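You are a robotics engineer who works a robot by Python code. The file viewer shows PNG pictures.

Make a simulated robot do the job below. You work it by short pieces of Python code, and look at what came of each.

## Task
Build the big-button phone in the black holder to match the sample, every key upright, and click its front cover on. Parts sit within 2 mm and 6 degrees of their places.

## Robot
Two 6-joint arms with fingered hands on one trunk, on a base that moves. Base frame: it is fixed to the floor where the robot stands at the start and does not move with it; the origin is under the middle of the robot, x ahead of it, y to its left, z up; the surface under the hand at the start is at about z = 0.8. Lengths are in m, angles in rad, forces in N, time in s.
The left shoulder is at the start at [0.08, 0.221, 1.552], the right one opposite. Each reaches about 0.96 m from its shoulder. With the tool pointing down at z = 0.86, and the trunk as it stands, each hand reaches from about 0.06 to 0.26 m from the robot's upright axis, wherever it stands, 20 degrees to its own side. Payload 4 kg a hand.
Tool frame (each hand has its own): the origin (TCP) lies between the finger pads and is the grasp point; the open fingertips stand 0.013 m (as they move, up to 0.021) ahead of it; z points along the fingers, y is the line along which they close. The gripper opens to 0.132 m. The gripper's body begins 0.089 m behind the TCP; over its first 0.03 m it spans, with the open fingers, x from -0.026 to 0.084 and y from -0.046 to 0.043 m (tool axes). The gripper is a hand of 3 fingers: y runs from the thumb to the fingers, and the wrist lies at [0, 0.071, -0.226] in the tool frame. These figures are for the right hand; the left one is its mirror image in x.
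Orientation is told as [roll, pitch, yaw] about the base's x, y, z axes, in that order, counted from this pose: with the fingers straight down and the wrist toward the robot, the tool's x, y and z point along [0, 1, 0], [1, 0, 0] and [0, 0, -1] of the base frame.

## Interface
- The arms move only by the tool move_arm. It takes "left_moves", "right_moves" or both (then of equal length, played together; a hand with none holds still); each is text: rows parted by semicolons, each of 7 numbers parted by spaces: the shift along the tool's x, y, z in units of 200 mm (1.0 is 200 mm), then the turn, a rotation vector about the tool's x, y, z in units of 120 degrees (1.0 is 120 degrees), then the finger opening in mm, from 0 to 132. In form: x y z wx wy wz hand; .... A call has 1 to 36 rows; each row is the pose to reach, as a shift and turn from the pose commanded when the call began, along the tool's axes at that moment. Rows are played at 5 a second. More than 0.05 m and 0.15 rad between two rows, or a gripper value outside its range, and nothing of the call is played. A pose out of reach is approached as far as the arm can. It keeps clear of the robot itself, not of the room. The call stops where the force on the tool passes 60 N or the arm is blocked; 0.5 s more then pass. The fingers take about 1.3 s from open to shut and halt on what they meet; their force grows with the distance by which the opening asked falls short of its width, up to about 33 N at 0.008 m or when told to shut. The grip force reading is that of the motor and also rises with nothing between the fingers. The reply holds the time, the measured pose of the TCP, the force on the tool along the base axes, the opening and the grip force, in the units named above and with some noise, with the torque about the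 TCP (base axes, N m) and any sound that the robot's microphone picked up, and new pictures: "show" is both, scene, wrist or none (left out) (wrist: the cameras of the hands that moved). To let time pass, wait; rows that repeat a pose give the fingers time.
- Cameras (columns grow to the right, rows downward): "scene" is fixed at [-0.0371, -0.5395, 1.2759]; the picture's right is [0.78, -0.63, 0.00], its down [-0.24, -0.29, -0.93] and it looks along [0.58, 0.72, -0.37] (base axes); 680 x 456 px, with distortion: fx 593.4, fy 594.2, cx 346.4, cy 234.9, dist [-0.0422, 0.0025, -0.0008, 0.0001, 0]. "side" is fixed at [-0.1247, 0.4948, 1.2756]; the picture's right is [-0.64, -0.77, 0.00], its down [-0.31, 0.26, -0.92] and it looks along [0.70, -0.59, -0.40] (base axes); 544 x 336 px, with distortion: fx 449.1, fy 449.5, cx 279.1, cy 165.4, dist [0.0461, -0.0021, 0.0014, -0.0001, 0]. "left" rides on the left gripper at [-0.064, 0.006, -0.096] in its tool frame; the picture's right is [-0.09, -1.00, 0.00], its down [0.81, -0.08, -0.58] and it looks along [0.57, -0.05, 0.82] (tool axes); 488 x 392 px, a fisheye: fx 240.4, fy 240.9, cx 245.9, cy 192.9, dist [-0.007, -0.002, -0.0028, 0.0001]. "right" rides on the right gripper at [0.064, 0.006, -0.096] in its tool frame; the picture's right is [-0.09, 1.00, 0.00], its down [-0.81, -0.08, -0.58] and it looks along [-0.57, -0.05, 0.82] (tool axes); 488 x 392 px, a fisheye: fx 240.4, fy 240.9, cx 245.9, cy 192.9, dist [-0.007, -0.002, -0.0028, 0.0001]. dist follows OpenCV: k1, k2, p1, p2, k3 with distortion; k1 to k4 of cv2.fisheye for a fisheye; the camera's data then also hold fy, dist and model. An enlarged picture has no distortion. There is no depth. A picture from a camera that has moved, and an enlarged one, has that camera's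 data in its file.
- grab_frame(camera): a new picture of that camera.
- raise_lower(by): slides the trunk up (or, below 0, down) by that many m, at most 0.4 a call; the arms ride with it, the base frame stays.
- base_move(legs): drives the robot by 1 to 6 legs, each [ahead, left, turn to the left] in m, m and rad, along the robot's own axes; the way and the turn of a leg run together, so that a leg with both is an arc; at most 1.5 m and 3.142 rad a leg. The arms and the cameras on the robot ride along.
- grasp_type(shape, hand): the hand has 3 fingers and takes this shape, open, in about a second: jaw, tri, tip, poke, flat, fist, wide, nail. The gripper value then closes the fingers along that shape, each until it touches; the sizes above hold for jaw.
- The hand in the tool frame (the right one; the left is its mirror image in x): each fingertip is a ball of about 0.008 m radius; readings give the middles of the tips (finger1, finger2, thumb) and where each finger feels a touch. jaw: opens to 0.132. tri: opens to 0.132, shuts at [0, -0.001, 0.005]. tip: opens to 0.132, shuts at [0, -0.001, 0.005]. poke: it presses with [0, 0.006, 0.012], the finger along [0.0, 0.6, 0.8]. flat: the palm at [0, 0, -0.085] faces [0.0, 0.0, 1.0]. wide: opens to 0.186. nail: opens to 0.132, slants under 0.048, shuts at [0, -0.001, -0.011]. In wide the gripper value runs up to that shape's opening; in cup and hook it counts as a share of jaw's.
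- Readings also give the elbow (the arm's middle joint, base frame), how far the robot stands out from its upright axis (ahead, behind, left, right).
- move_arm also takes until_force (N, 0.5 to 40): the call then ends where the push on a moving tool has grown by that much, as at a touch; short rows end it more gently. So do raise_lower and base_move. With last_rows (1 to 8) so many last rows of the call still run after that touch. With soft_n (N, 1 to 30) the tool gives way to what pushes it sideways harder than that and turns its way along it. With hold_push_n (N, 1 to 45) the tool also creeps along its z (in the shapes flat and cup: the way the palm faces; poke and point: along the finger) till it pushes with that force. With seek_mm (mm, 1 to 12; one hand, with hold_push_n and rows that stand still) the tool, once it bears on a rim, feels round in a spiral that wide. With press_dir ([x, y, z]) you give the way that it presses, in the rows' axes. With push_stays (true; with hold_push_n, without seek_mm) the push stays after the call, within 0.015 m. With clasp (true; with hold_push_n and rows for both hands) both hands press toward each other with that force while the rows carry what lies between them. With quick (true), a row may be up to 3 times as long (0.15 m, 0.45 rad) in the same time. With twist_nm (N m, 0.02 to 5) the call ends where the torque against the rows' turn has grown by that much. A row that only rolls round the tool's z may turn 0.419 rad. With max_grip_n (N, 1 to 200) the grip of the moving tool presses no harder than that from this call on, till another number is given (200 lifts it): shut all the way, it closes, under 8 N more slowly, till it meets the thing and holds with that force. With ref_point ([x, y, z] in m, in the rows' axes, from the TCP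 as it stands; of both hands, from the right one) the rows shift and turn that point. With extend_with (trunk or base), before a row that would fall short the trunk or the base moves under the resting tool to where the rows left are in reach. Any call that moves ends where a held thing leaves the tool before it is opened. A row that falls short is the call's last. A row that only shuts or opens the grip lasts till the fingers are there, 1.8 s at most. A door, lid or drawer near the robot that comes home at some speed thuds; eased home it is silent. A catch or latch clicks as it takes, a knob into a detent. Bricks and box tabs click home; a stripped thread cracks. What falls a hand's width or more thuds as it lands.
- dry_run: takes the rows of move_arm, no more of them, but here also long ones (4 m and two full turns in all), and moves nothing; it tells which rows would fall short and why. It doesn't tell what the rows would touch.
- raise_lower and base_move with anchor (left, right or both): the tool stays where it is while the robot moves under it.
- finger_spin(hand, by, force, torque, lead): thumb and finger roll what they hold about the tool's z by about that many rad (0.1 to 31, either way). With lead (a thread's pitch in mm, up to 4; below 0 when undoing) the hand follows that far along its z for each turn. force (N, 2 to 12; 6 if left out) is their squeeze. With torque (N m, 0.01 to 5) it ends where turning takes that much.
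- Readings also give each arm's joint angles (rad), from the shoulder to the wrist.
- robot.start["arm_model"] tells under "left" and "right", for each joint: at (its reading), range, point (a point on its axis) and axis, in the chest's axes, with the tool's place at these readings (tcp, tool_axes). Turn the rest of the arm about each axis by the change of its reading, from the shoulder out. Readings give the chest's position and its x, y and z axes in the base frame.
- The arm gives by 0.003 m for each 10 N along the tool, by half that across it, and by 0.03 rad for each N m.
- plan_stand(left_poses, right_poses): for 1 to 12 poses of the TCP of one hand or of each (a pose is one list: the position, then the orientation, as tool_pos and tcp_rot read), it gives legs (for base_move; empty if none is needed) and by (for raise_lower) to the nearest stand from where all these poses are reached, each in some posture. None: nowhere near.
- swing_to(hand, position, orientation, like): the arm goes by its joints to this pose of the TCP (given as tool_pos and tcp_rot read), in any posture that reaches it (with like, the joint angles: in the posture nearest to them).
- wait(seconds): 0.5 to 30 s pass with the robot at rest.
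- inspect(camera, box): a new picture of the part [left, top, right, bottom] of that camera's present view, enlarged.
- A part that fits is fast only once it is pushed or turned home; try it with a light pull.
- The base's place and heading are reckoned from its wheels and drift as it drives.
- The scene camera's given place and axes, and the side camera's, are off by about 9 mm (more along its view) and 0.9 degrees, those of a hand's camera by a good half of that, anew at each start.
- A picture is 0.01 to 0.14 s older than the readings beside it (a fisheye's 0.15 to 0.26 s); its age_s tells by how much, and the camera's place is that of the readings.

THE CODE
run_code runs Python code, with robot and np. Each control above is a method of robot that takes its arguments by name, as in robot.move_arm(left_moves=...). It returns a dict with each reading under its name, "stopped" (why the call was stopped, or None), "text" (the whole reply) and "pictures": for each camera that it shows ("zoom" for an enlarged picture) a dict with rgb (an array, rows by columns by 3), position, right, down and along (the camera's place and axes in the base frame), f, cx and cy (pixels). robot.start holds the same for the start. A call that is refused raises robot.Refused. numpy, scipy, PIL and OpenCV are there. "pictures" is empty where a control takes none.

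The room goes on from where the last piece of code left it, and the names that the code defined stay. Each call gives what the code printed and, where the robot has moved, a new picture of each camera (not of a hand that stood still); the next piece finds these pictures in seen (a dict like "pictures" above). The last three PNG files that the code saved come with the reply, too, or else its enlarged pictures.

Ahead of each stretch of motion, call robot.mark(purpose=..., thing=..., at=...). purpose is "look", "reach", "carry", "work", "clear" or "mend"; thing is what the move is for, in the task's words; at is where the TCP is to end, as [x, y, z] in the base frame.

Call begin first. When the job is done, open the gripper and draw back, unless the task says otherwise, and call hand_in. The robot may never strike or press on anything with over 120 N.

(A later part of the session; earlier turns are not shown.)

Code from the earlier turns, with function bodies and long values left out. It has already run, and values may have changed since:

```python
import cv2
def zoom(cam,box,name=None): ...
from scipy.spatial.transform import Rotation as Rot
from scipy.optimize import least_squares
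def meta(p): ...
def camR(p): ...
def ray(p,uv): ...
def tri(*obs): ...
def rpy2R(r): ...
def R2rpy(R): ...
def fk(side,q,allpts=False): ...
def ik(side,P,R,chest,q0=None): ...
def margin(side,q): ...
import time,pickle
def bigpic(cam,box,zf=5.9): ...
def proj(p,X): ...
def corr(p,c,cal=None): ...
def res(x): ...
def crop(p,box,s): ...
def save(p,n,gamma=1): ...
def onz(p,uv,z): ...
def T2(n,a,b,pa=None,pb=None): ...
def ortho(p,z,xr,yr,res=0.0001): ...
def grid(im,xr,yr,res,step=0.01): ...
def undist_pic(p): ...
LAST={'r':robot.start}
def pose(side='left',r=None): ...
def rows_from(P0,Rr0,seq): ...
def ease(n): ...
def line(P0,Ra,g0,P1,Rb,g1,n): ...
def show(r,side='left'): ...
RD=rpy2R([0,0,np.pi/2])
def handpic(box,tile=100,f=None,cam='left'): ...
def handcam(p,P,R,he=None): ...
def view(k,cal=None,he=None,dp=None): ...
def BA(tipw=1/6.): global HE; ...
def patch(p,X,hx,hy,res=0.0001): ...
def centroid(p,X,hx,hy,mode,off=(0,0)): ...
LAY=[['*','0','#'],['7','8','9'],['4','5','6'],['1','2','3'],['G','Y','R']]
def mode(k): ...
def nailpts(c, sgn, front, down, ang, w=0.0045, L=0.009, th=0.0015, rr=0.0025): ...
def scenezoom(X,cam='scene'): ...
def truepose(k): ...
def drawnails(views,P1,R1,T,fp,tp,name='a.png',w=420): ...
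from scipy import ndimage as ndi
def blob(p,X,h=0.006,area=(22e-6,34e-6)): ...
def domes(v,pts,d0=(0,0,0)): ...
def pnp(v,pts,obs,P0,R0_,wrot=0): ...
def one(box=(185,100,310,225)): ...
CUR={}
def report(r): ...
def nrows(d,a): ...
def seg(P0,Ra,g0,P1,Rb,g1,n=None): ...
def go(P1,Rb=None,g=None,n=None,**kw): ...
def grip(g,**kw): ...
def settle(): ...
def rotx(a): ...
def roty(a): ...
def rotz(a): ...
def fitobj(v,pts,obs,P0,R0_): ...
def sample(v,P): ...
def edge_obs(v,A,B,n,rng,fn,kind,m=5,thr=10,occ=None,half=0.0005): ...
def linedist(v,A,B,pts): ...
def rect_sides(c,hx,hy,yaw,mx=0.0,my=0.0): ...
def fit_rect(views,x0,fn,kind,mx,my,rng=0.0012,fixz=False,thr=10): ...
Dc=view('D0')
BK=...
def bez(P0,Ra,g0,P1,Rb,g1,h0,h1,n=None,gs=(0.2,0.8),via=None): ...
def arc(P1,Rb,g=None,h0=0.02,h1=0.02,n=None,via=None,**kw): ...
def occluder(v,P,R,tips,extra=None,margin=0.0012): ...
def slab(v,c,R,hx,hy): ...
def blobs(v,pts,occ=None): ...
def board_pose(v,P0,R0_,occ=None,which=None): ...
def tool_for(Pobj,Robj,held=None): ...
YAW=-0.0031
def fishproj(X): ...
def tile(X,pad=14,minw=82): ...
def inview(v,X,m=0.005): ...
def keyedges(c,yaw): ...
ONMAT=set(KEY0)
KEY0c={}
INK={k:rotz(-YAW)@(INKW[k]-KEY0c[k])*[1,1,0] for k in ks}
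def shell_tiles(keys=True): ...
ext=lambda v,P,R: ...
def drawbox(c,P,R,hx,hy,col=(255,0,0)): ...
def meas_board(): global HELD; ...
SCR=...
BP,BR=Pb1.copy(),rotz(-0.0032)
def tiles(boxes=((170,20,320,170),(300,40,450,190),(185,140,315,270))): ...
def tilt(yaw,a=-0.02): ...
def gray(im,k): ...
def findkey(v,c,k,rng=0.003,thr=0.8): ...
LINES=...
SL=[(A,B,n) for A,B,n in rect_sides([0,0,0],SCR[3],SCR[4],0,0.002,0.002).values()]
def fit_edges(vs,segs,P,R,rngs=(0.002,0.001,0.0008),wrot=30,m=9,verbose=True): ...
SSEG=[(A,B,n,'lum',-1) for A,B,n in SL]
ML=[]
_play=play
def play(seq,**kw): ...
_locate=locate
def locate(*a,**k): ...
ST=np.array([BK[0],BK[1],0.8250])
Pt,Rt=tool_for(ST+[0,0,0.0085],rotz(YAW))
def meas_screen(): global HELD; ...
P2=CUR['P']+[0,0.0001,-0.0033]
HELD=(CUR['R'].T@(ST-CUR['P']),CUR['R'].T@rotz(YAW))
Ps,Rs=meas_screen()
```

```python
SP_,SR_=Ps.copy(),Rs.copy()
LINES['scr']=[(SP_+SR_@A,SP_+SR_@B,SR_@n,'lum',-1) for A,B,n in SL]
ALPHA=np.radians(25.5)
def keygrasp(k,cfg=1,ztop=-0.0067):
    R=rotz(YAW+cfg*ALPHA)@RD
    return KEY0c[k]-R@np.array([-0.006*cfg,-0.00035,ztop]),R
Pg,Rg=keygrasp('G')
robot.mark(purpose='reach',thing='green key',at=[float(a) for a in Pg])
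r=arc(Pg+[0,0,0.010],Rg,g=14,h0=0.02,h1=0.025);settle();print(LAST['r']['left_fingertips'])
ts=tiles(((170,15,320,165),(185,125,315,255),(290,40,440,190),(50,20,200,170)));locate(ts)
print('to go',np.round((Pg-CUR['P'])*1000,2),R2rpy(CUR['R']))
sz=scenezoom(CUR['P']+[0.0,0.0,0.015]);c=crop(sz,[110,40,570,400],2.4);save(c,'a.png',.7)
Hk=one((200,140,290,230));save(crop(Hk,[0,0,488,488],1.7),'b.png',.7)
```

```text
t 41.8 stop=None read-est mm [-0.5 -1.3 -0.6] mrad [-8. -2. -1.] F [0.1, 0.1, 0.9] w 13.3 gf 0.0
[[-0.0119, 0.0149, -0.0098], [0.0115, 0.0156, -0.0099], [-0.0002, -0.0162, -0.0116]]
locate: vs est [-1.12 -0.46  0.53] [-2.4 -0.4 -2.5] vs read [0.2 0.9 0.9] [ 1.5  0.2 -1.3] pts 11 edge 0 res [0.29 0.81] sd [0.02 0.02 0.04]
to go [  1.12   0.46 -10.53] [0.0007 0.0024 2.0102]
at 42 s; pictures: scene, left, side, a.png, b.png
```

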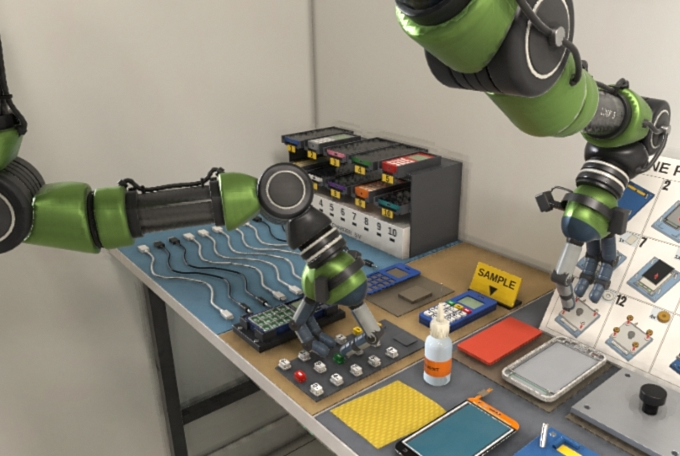

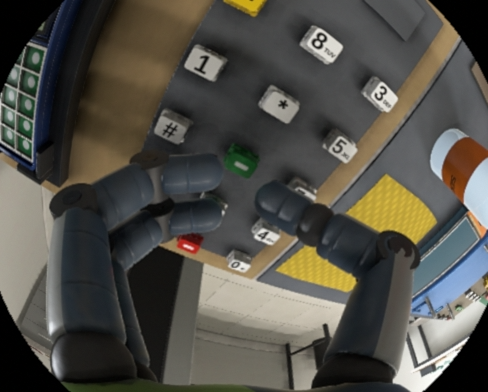

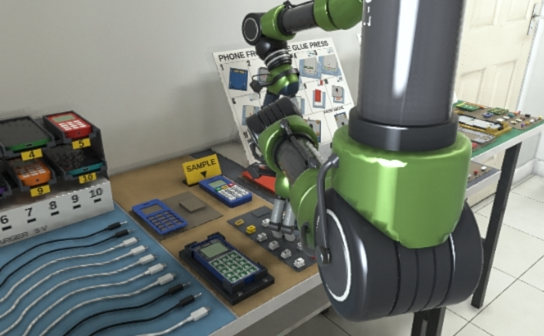

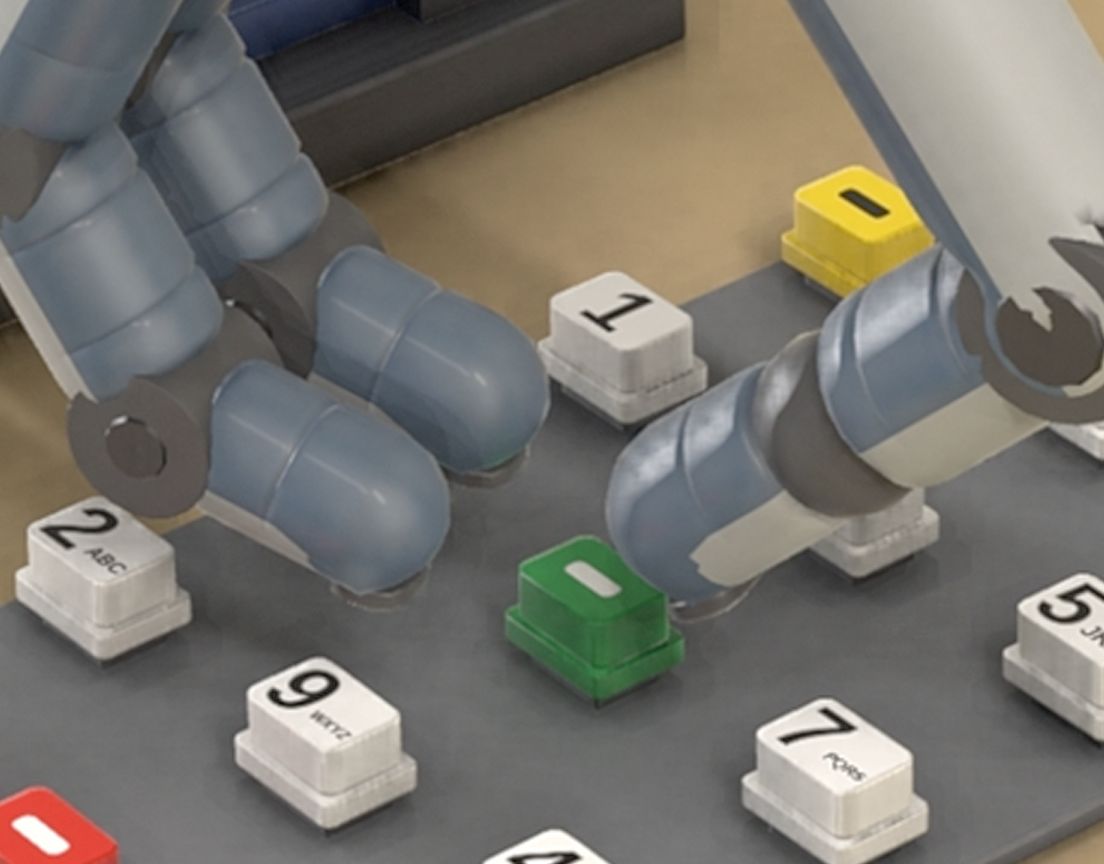

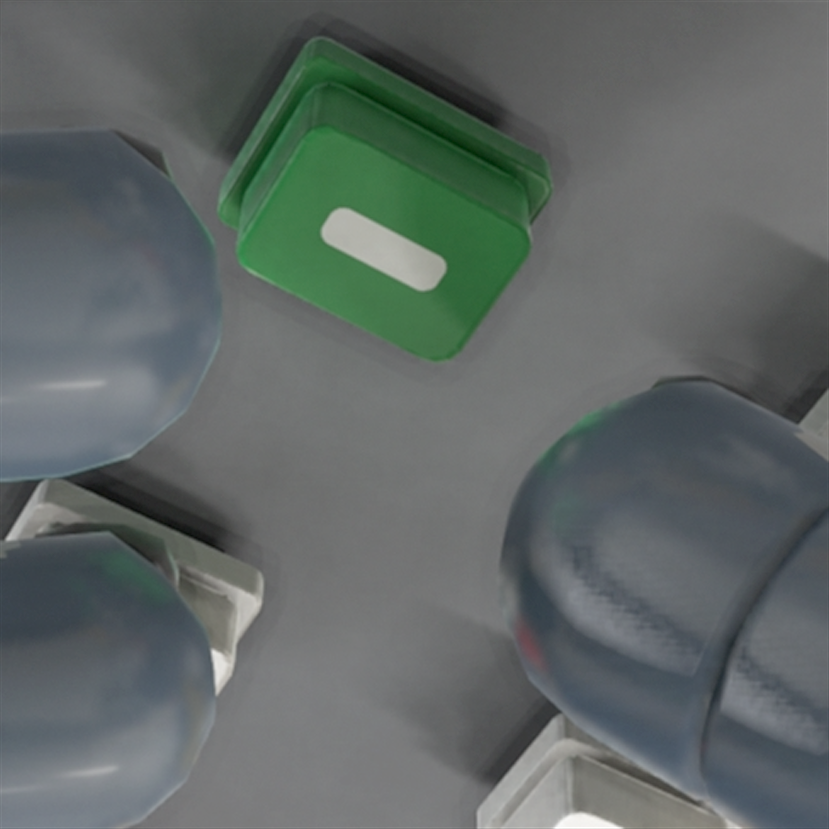

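```python
def toolplane(v,uv,xt):
    o,d=ray(v,uv);o=CUR['R'].T@(o-CUR['P']);d=CUR['R'].T@d;return (o+d*(xt-o[0])/d[0])*1000
print('hub2',toolplane(c,(135,447),0.0235),'hub2 bottom',toolplane(c,(150,518),0.0225),'thumb knuckle',toolplane(c,(1047,340),0.0115))
Tn=np.array([[-0.012,0.0151,-0.0099],[0.012,0.0151,-0.0099],[0,-0.0160,-0.0116]])
drawnails([sz],CUR['P'],CUR['R'],Tn,(0.005,0.008,0.0),(0.002,0.010,0.3),w=440,name='a.png')
def rrect(hx,hy,z,r):
    out=[]
    for sx,sy,a0 in[(1,1,0),(-1,1,90),(-1,-1,180),(1,-1,270)]:
        for a in np.radians(np.linspace(a0,a0+90,6)): out.append([sx*(hx-r)+r*np.cos(a),sy*(hy-r)+r*np.sin(a),z])
    return np.array(out)
KM=dict(cx=0.0049,cy=0.0069,fx=0.00575,fy=0.00775,z1=-0.0052,z2=-0.008)
def drawkey(c,P,R,col=(255,0,0)):
    for pts in[rrect(KM['cx'],KM['cy'],0,0.0014),rrect(KM['fx'],KM['fy'],KM['z1'],0.001),rrect(KM['fx'],KM['fy'],KM['z2'],0.001)]:
        cv2.polylines(c['rgb'],[np.round(proj(c,P+pts@R.T)*8).astype(np.int32)],True,col,1,cv2.LINE_AA,3)
def around(v,X,half,w):
    uv=proj(v,X)[0];s=w/(v['f']*2*half/((X-v['position'])@v['along']));h=w/2/s
    c=crop(v,[uv[0]-h,uv[1]-h,uv[0]+h+2,uv[1]+h+2],s);c['rgb']=np.ascontiguousarray((255*(c['rgb'][:w,:w]/255.)**.7).astype(np.uint8));return c
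ims=[]
Hs=handcam(tile([KEY0c['*']]),CUR['P'],CUR['R'])
for v,k in[(Hs,'*'),(sz,'9'),(Dc,'9')]:
    cc=around(v,KEY0c[k]-[0,0,0.004],0.012,480);drawkey(cc,KEY0c[k],rotz(YAW));ims.append(cc['rgb'])
save(np.hstack(ims),'b.png')
```

```text
hub2 [ 23.5     33.2894 -20.4535] hub2 bottom [ 22.5     32.5632 -12.0116] thumb knuckle [ 11.5    -57.6701 -48.709 ]
at 42 s; pictures: a.png, b.png
```

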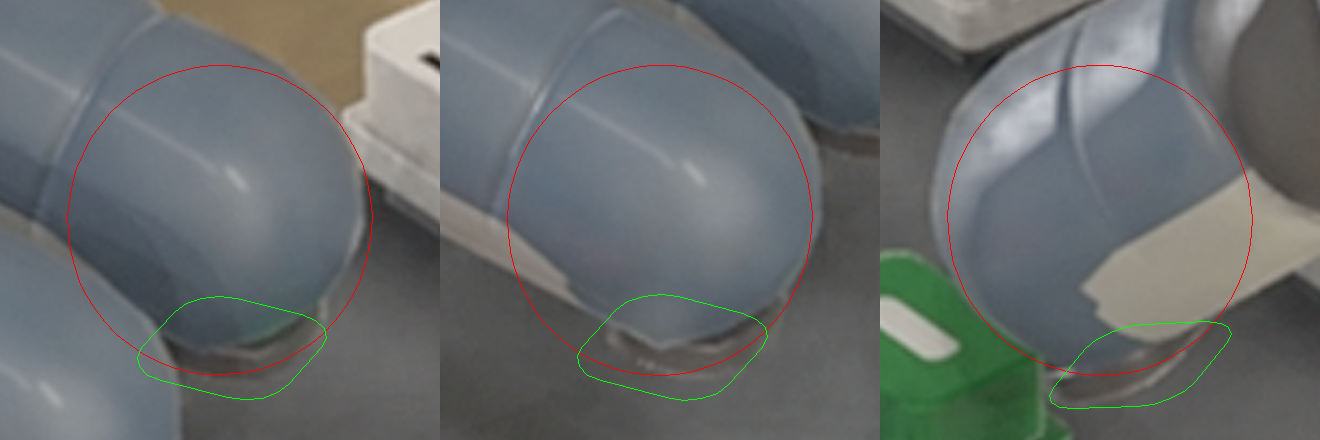

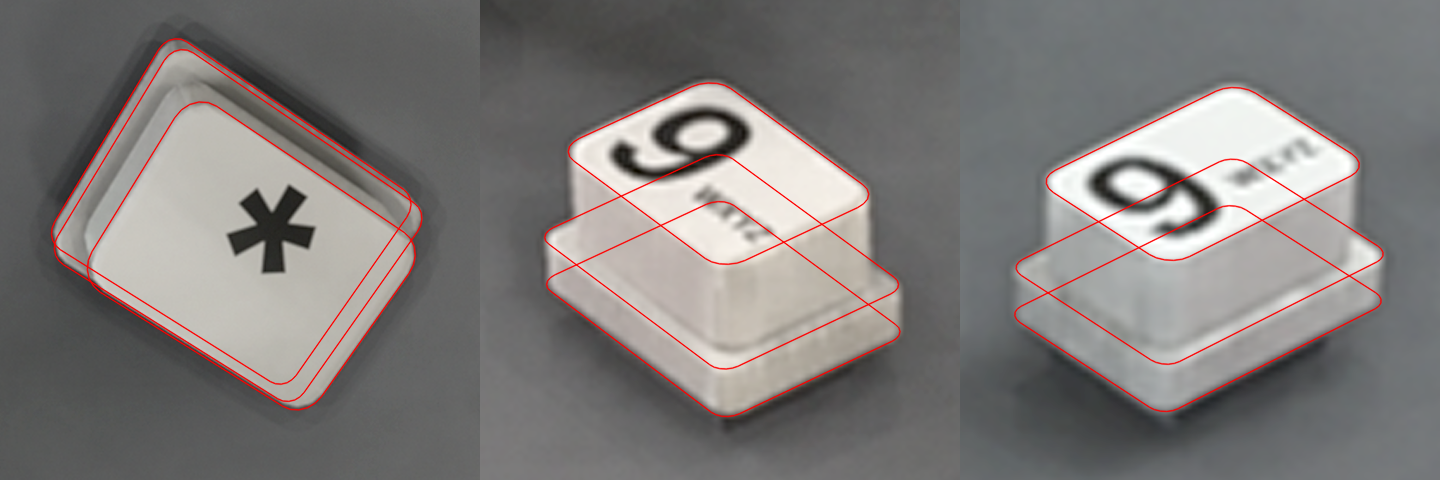

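```python
def keygrasp(k,cfg=1,ztop=-0.0072):
    R=rotz(YAW+cfg*np.radians(24.5))@RD
    return KEY0c[k]-R@np.array([-0.0059*cfg,-0.0006,ztop]),R
Pg,Rg=keygrasp('G');Rg=CUR['R'];Pg=KEY0c['G']-Rg@np.array([-0.0059,-0.0006,-0.0072])
robot.mark(purpose='reach',thing='green key',at=[float(a) for a in Pg])
r=go(Pg,n=3);settle()
ts=tiles(((170,15,320,165),(185,125,315,255),(290,40,440,190),(50,20,200,170)));locate(ts)
print('key in tool',CUR['R'].T@(KEY0c['G']-CUR['P'])*1000)
sz=scenezoom(CUR['P']+[0.0,0.0,0.005]);c=around(sz,KEY0c['G'],0.028,700);save(c,'a.png')
```

```text
t 43.3 stop=None read-est mm [ 1.   0.7 -0.3] mrad [-6. -1.  2.] F [-0.2, 0.1, 0.4] w 13.3 gf 0.0
locate: vs est [0.02 0.32 0.31] [-2.2  0.5  0.8] vs read [0.3 0.  0.9] [-0.7  0.7 -0.4] pts 6 edge 0 res [0.29 1.47] sd [0.02 0.04 0.07]
key in tool [-5.7342 -0.8996 -6.8993]
at 44 s; pictures: scene, left, side, a.png
```

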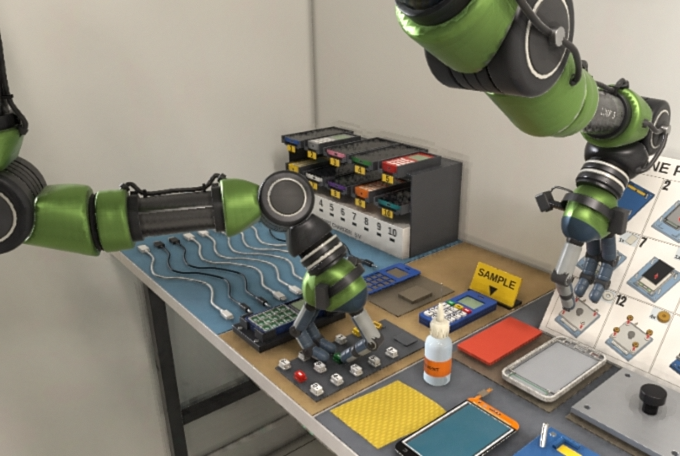

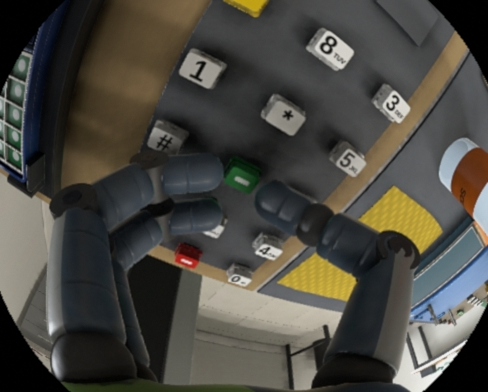

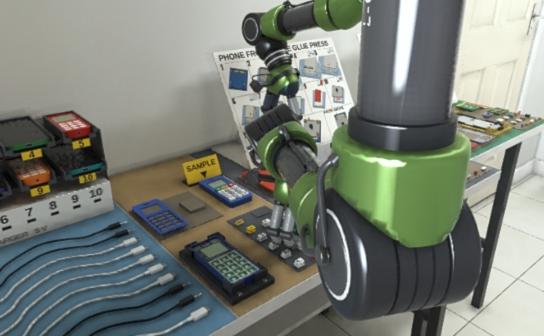

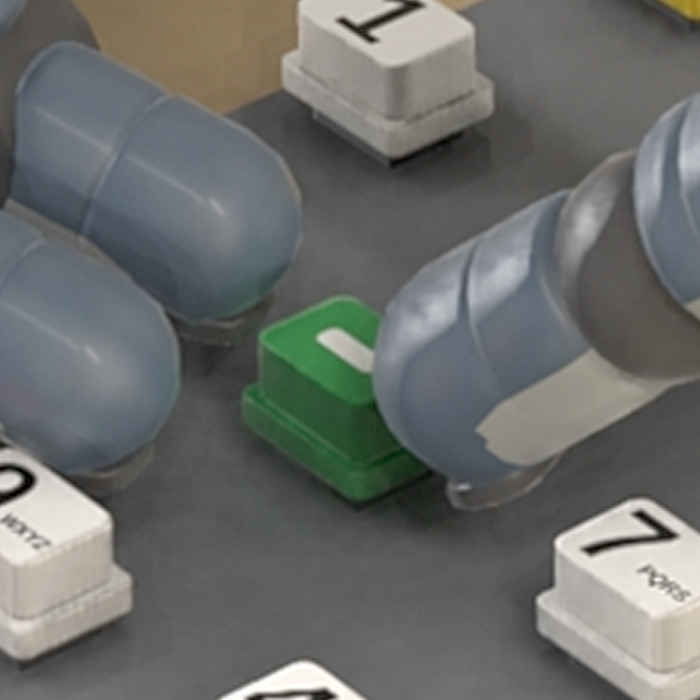

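```python
r=grip(2,max_grip_n=3);settle();r=LAST['r'];print(r['left_fingertips'],r.get('left_touch'),r['left_mean force'],r['left_gripper_force'],r['left_grip_width'])
Hk=one((200,135,284,219));v=handcam(Hk,CUR['P'],CUR['R']);sz=scenezoom(CUR['P']+[0.0,0.0,0.005])
ims=[]
for vv in(v,sz):
    cc=around(vv,KEY0c['G']-[0,0,0.003],0.014,600);drawkey(cc,KEY0c['G'],rotz(YAW));ims.append(cc['rgb'])
save(np.hstack(ims),'a.png')
```

```text
t 45.0 stop=None read-est mm [ 0.3 -0.1 -0.2] mrad [-3. -2.  1.] F [0.9, -0.8, -0.4] w 2.3 gf 3.3
    ['left_touch: [[-0.0065, 0.0059, -0.0032], -, [-0.0041, -0.0066, -0.0034]]']
[[-0.0124, 0.0116, -0.0091], [0.0124, 0.0057, -0.0121], [0.0004, -0.0096, -0.0122]] [[-0.0066, 0.0055, -0.0031], None, [-0.0044, -0.0071, -0.0031]] [0.13, -0.25, 0.44] 3.2 0.0014
at 46 s; pictures: scene, left, side, a.png
```

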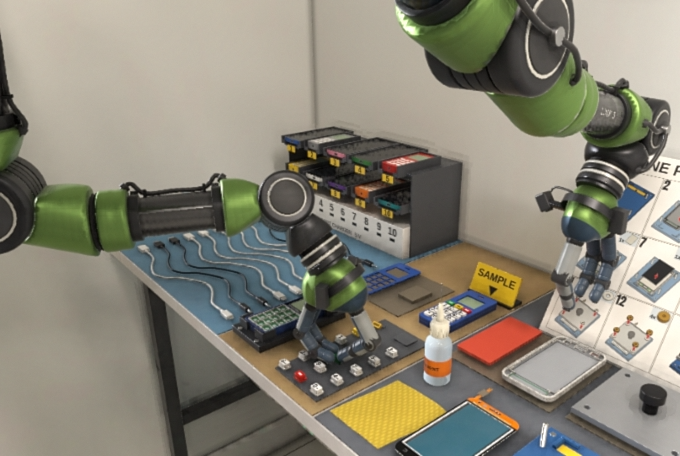

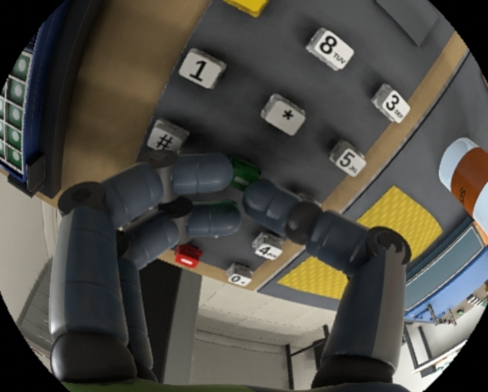

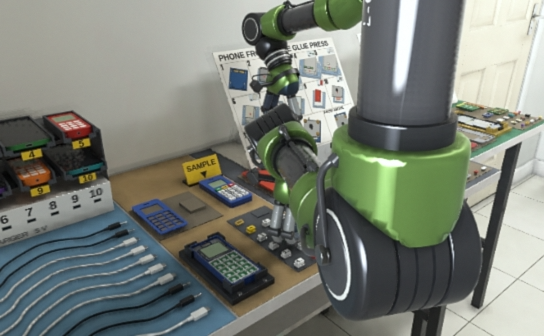

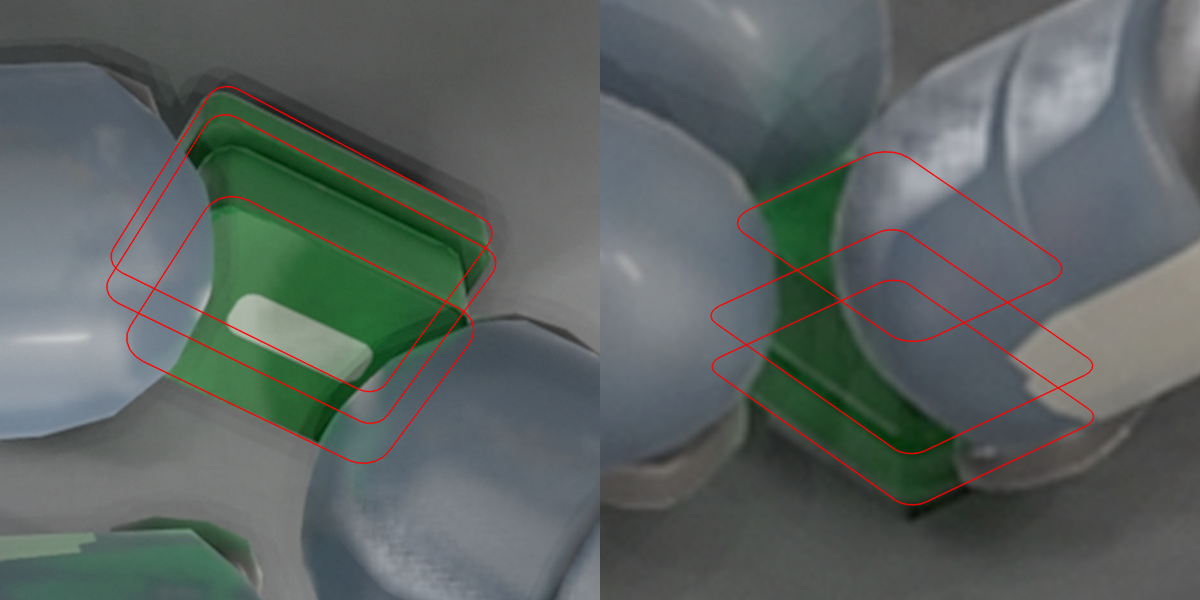

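```python
def body_model(cfg=1):
    M=[];ex=np.array([1.,0,0]);ey=np.array([0,1.,0]);m=KM
    def add(X,t,n,rng,w): M.append((np.array(X),t,n,0,rng,w))
    for y in np.linspace(-0.005,0.005,9):
        add([m['cx']-0.0001,y,-0.0001],ey,ex,0.0009,0.7)
        add([-m['cx']+0.00005,y,0],ey,-ex,0.0009,1)
        add([m['fx'],y*1.25,m['z2']+0.0001],ey,ex,0.0006,1)
    for x in np.linspace(0.0015,0.0044,5):
        add([x,m['fy'],m['z2']+0.0001],ex,ey,0.0006,1) if cfg>0 else add([x,m['fy'],m['z1']-0.0001],ex,ey,0.0006,1)
        add([x,-m['fy'],m['z1']-0.0001],ex,-ey,0.0006,1) if cfg>0 else add([x,-m['fy'],m['z2']+0.0001],ex,-ey,0.0006,1)
    return M
INKM={}
def learn_ink(v,k):
    c=KEY0c[k].copy();uv=findkey(v,c,k,0.0015)
    if uv is not None: c=onz(v,uv,c[2])-rotz(YAW)@INK[k]
    res=0.00005;im,A,B=patch(v,c,0.0043,0.0063,res);g=cv2.GaussianBlur(gray(im,k),(0,0),1.5)
    lo,hi=np.percentile(g,20),np.percentile(g,97);big=cv2.resize(g,None,fx=2,fy=2,interpolation=cv2.INTER_LINEAR)
    cs,_=cv2.findContours((big>(lo+hi)/2).astype(np.uint8),cv2.RETR_LIST,cv2.CHAIN_APPROX_NONE);gi,gj=np.gradient(cv2.GaussianBlur(big,(0,0),2));M=[]
    for cc in cs:
        for j,i in cc[::14,0]:
            n=np.array([gi[i,j],gj[i,j],0]);s=np.linalg.norm(n)
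            if s<(hi-lo)*0.035: continue
            n/=s;X=np.array([0.0043-(i-.5)*res/2,0.0063-(j-.5)*res/2,0])+n*res/4
            n=rotz(-YAW)@n;M.append((rotz(-YAW)@X,np.array([-n[1],n[0],0]),n,-1,0.0006,0.7))
    INKM[k]=M;return c
def track_key(v,k,P,R,occ,cfg=1,prior=(300,8),iters=4,coarse=True,verbose=True):
    M=body_model(cfg)+INKM[k];P0,R00=P.copy(),R.copy()
    X=np.array([m[0] for m in M]);T=np.array([m[1] for m in M]);N=np.array([m[2] for m in M]);pol=np.array([m[3] for m in M]);RG=np.array([m[4] for m in M]);W=np.array([m[5] for m in M])
    def prof(P,R,idx,ds):
        Xw=P+X[idx]@R.T;pts=Xw[:,None,None,:]+np.array([-1,0,1])[None,:,None,None]*0.00012*(T[idx]@R.T)[:,None,None,:]+ds[None,None,:,None]*(N[idx]@R.T)[:,None,None,:]
        c=sample(v,pts.reshape(len(idx)*3,len(ds),3)).reshape(len(idx),3,len(ds),3).mean(1)
        d=ndi.gaussian_filter1d(c,2,axis=1,order=1,mode='nearest')
        return np.where(pol[idx,None]==0,np.linalg.norm(d,axis=2)/1.7,pol[idx,None]*gray(d,k))
    vis=lambda P,R:np.array([i for i in range(len(M)) if not occ(P+R@X[i])])
    if coarse:
        idx=vis(P,R);best=None;ds=np.arange(-8,9)*0.00004
        for a in np.radians([-12,-9,-6,-3,0,3,6,9,12]):
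            for dx in np.arange(-0.0015,0.00151,0.00025):
                for dy in np.arange(-0.0015,0.00151,0.00025):
                    Pc=P+[dx,dy,0];Rc=rotz(a)@R;sc=(np.clip(prof(Pc,Rc,idx,ds)[:,5:12].max(1),0,6)*W[idx]).sum()
                    if best is None or sc>best[0]: best=(sc,Pc,Rc)
        P,R=best[1:]
    for it in range(iters):
        idx=vis(P,R);ds=np.arange(-22,23)*0.00004;g=prof(P,R,idx,ds);g=g*np.exp(-0.5*(ds[None]/(RG[idx,None]*(0.8 if it<2 else 0.45)))**2)
        j=np.clip(g.argmax(1),1,len(ds)-2);a,b,c_=[g[np.arange(len(idx)),j+o] for o in(-1,0,1)]
        d=ds[j]+0.00004*np.clip(0.5*(a-c_)/np.minimum(a-2*b+c_,-1e-6),-1,1);ok=b>0.9;idx=idx[ok];d=d[ok];w=W[idx]*np.clip(b[ok]/3,0,1)
        Xw=P+X[idx]@R.T;U=proj(v,Xw+d[:,None]*(N[idx]@R.T));t=proj(v,Xw+1e-4*(T[idx]@R.T))-proj(v,Xw);t/=np.linalg.norm(t,axis=1)[:,None];nn=np.c_[-t[:,1],t[:,0]]
        def f(x):
            Pn,Rn=P+x[:3],Rot.from_rotvec(x[3:]).as_matrix()@R
            return np.r_[((proj(v,Pn+X[idx]@Rn.T)-U)*nn).sum(1)*w,(Pn-P0)*prior[0]*np.array([1,1,6]),Rot.from_matrix(Rn@R00.T).as_rotvec()*prior[1]*np.array([2,1,0.5])]
        s=least_squares(f,np.zeros(6),x_scale=[.001]*3+[.1]*3,loss='cauchy',f_scale=0.6);P,R=P+s.x[:3],Rot.from_rotvec(s.x[3:]).as_matrix()@R
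    if verbose: print('key',k,np.round(P*1000,2),'deg',np.round(np.degrees(Rot.from_matrix(R@rotz(-YAW)).as_rotvec()),1),'n',(pol[idx]==0).sum(),(pol[idx]!=0).sum(),'res',np.round(np.percentile(np.abs(s.fun[:-6]),[50,85]),2))
    return P,R
# learn the green key's print from the sample's stored close view
Vh=handcam(ts[1],*ML[-2]['meas']);print(learn_ink(Vh,'G')-KEY0c['G'],len(INKM['G']))
t0=time.time()
track_key(Vh,'G',KEY0c['G'].copy(),rotz(YAW),occluder(Vh,*ML[-2]['meas'],ML[-2]['r']['left_fingertips'],margin=0.0006))
occ=occluder(v,CUR['P'],CUR['R'],LAST['r']['left_fingertips'],margin=0.0006)
Pk,Rk=track_key(v,'G',KEY0c['G'].copy(),rotz(YAW),occ);print(time.time()-t0)
HELD=(CUR['R'].T@(Pk-CUR['P']),CUR['R'].T@Rk)
cc=around(v,Pk-[0,0,0.003],0.013,520);drawkey(cc,Pk,Rk);save(cc,'a.png')
```

```text
[-0.0001  0.0002  0.    ] 48
key G [398.48  25.   815.86] deg [-1.1 -1.3  0.5] n 35 48 res [0.09 0.21]
key G [398.26  24.96 815.75] deg [ 1.4 -1.5  1.3] n 27 43 res [0.15 0.55]
2.666386604309082
at 46 s; pictures: a.png
```

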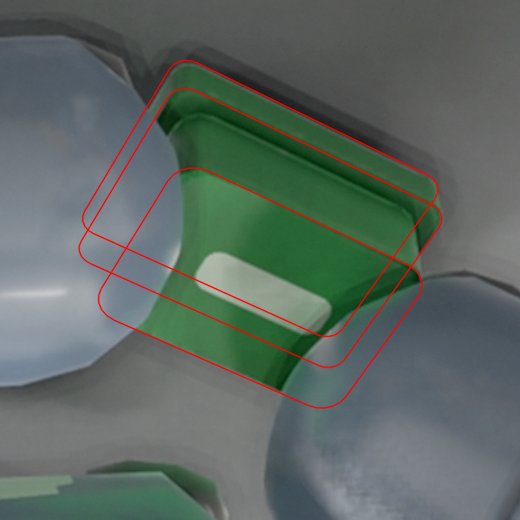

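```python
KZ=0.8302
def cell(k):
    for i in range(5):
        for j in range(3):
            if LAY[i][j]==k: return np.r_[(BP+BR@[(i-2)*0.013,(1-j)*0.017,0])[:2],KZ],'dome%d%d'%(i,j)
ONMAT.discard('G')
HELD=(CUR['R'].T@(Pk-CUR['P']),CUR['R'].T@rotz(YAW+0.012))
Pt,Rt=tool_for(cell('G')[0]+[0,0,0.006],BR)
robot.mark(purpose='carry',thing='green key',at=[float(a) for a in Pt])
r=arc(Pt,Rt,h0=0.03,h1=0.025);settle()
def keyocc(v,P,R):
    c=P+R@HELD[0];Rk=R@HELD[1];a=slab(v,c,Rk,0.0055,0.0075);b=slab(v,c-[0,0,0.008],Rk,0.006,0.008)
    return lambda X,m=0:a(X,m) or b(X,m)
def meas_key(k,cfg=1,coarse=False,pic=True,boxes=((200,135,284,219),(180,50,330,200),(170,150,320,300),(320,20,480,180)),lines=('scr',)):
    global HELD
    ts=tiles(boxes);locate(ts,keyocc,lines=lines)
    v=handcam(ts[0],CUR['P'],CUR['R']);occ=occluder(v,CUR['P'],CUR['R'],LAST['r']['left_fingertips'],margin=0.0006)
    Pk,Rk=track_key(v,k,CUR['P']+CUR['R']@HELD[0],CUR['R']@HELD[1],occ,cfg,coarse=coarse)
    HELD=(CUR['R'].T@(Pk-CUR['P']),CUR['R'].T@Rk);foot=Pk+Rk@[0,0,-0.0081];T=cell(k)[0]
    print('held',np.round(HELD[0]*1000,2),'top off',np.round((Pk-T)*1000,2),'foot off',np.round((foot-T+[0,0,0.0081])*1000,2))
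    if pic:
        cc=around(v,Pk-[0,0,0.004],0.015,480);drawkey(cc,Pk,Rk);sz=scenezoom(Pk);c2=around(sz,Pk-[0,0,0.003],0.022,480);drawkey(c2,Pk,Rk);save(np.hstack([cc['rgb'],c2['rgb']]),'a.png')
    return Pk,Rk,foot
Pk,Rk,foot=meas_key('G',coarse=True);print(LAST['r']['left_fingertips'],LAST['r'].get('left_touch'))
```

```text
t 48.4 stop=None read-est mm [0.7 0.5 0.1] mrad [-3. -2.  2.] F [-0.4, 0.1, 0.1] w 1.1 gf 2.6
    ['left_touch: [[-0.0071, 0.0058, -0.0022], -, [-0.0041, -0.0066, -0.0014]]']
locate: vs est [ 0.23  0.47 -0.27] [ 0.6 -0.3  3.4] vs read [-0.5  0.7  1.6] [-0.2  0.3  1.9] pts 2 edge 52 res [0.16 0.51] sd [0.03 0.07 0.08]
key G [407.93 178.75 836.08] deg [  2.3 -12.6   8.6] n 27 43 res [0.19 0.43]
held [-5.55 -0.85 -6.98] top off [0.28 0.38 5.88] foot off [2.01 0.84 6.08]
[[-0.0122, 0.0109, -0.01], [0.0124, 0.0057, -0.0121], [0.0004, -0.0096, -0.0122]] [[-0.0068, 0.0056, -0.0014], None, [-0.0048, -0.0068, -0.0017]]
at 49 s; pictures: scene, left, side, a.png
```

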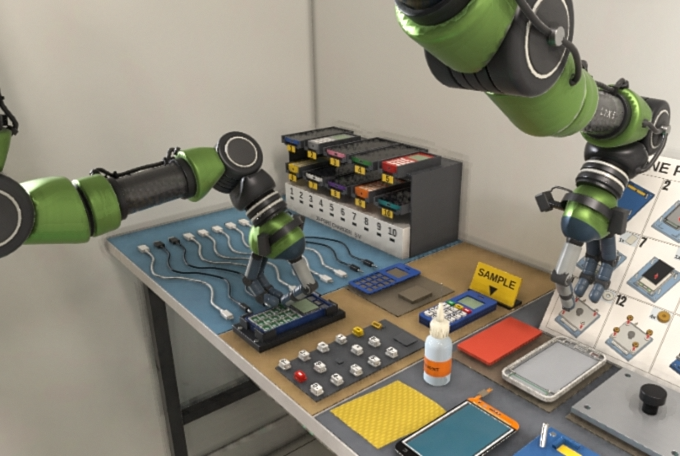

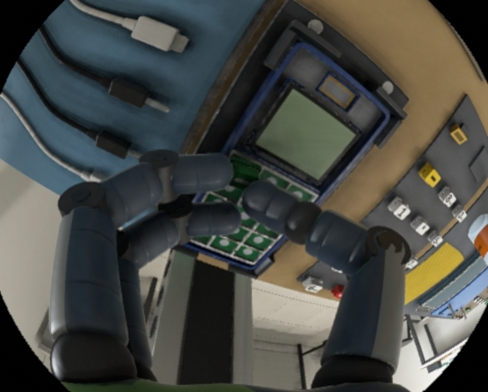

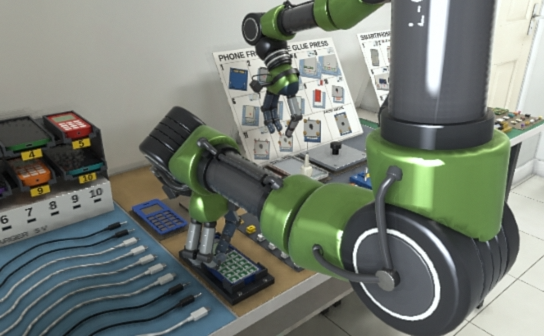

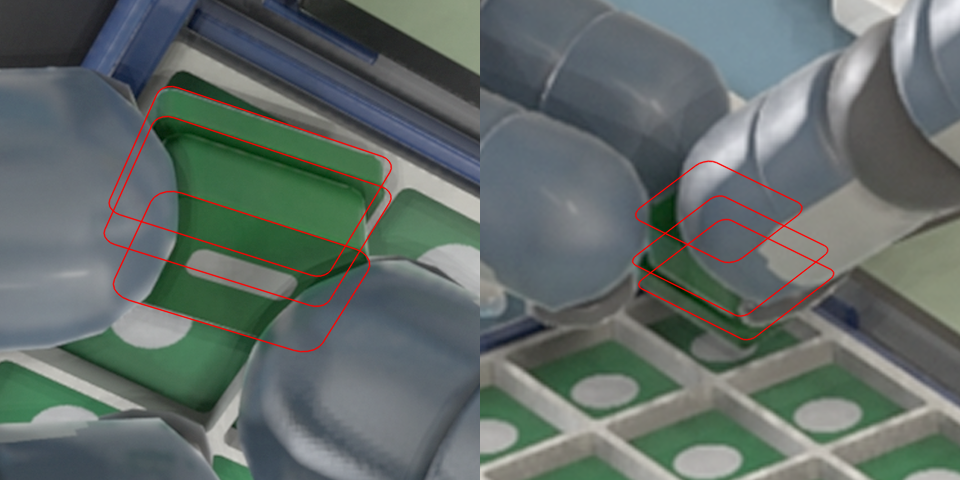

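```python
LAST['r']=robot.wait(seconds=1.0)
Pk,Rk,foot=meas_key('G',pic=False);print(LAST['r']['left_fingertips'],LAST['r'].get('left_touch'),LAST['r']['left_gripper_force'])
```

```text
locate: vs est [ 0.39  0.38 -0.81] [ 0.1  0.1 -0.7] vs read [-0.3 -0.   1. ] [-0.1  0.4  1.3] pts 2 edge 51 res [0.14 0.56] sd [0.03 0.06 0.08]
key G [408.34 179.19 835.31] deg [  4.8 -12.5   7.3] n 28 43 res [0.13 0.38]
held [-5.59 -0.81 -7.02] top off [0.68 0.81 5.11] foot off [2.39 1.59 5.33]
[[-0.0122, 0.0109, -0.01], [0.0124, 0.0057, -0.0121], [0.0004, -0.0096, -0.0122]] [[-0.0067, 0.0062, -0.002], None, [-0.0048, -0.0064, -0.0016]] 3.3
at 50 s; pictures: scene, side, 265_zoom.png, 266_zoom.png, 267_zoom.png
```

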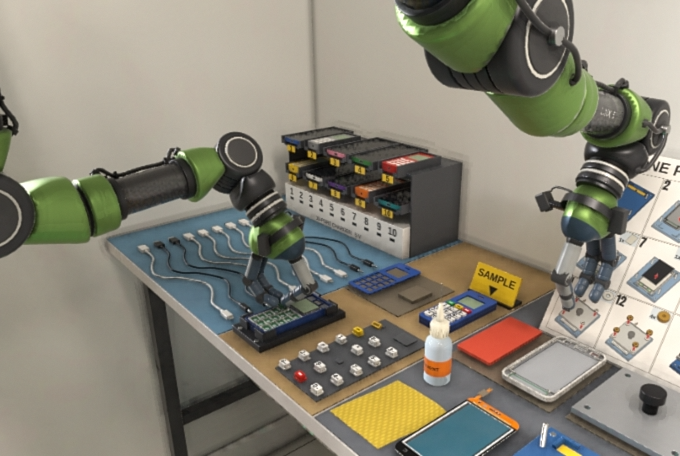

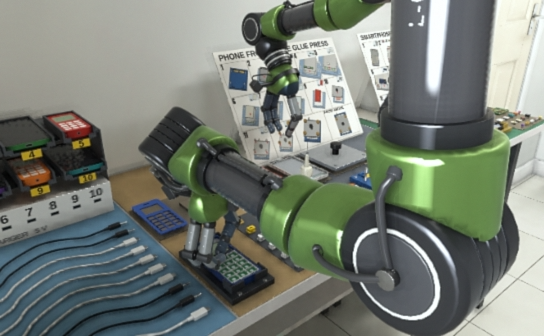

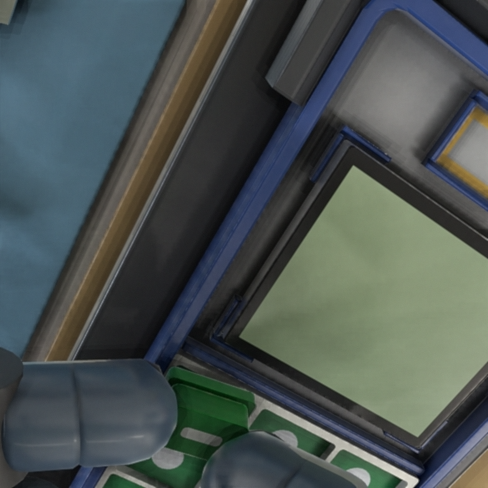

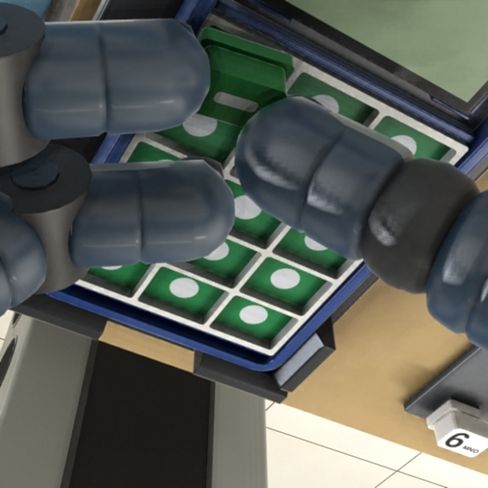

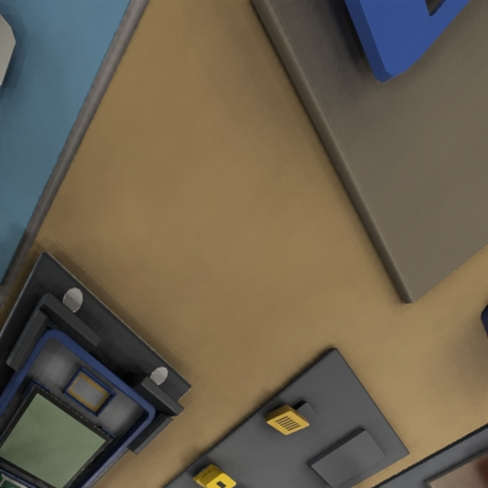

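```python
for i in range(4):
    LAST['r']=robot.wait(seconds=0.5);print(LAST['r']['t'],LAST['r']['left_tool_pos'],LAST['r']['left_joint angles'],LAST['r']['chest position'])
    ts=tiles(((215,50,345,180),(170,150,320,300)));locate(ts,keyocc,lines=('scr',))
Hk=one((200,135,284,219));save(crop(Hk,[90,90,400,400],2.6),'a.png',.6)
```

```text
50.4 [0.404, 0.1778, 0.8272] [0.075, -0.239, 0.0, 1.88, 0.663, -1.398, 1.892] [0.0043, 0.0, 1.4398]
locate: vs est [ 0.01 -0.02  0.06] [ 0.2 -0.3  2.5] vs read [-0.3 -0.1  1. ] [0.1 0.1 3.8] pts 2 edge 28 res [0.14 0.27] sd [0.03 0.04 0.08]
50.9 [0.404, 0.1778, 0.8271] [0.075, -0.239, 0.0, 1.88, 0.663, -1.398, 1.892] [0.0043, 0.0, 1.4398]
locate: vs est [-0.03 -0.01 -0.02] [ 0.  0. -0.] vs read [-0.3 -0.1  1. ] [0.1 0.1 3.8] pts 2 edge 28 res [0.14 0.28] sd [0.03 0.04 0.08]
51.4 [0.404, 0.1778, 0.8271] [0.075, -0.239, 0.0, 1.88, 0.663, -1.398, 1.892] [0.0043, 0.0, 1.4398]
locate: vs est [-0. -0.  0.] [ 0. -0. -0.] vs read [-0.3 -0.1  1. ] [0.1 0.1 3.7] pts 2 edge 28 res [0.13 0.27] sd [0.03 0.04 0.08]
51.9 [0.404, 0.1778, 0.8271] [0.075, -0.239, 0.0, 1.88, 0.663, -1.398, 1.892] [0.0043, 0.0, 1.4398]
locate: vs est [0.01 0.   0.01] [ 0. -0.  0.] vs read [-0.3 -0.1  1. ] [0.1 0.1 3.7] pts 2 edge 28 res [0.14 0.28] sd [0.03 0.04 0.08]
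at 52 s; pictures: scene, side, a.png
```

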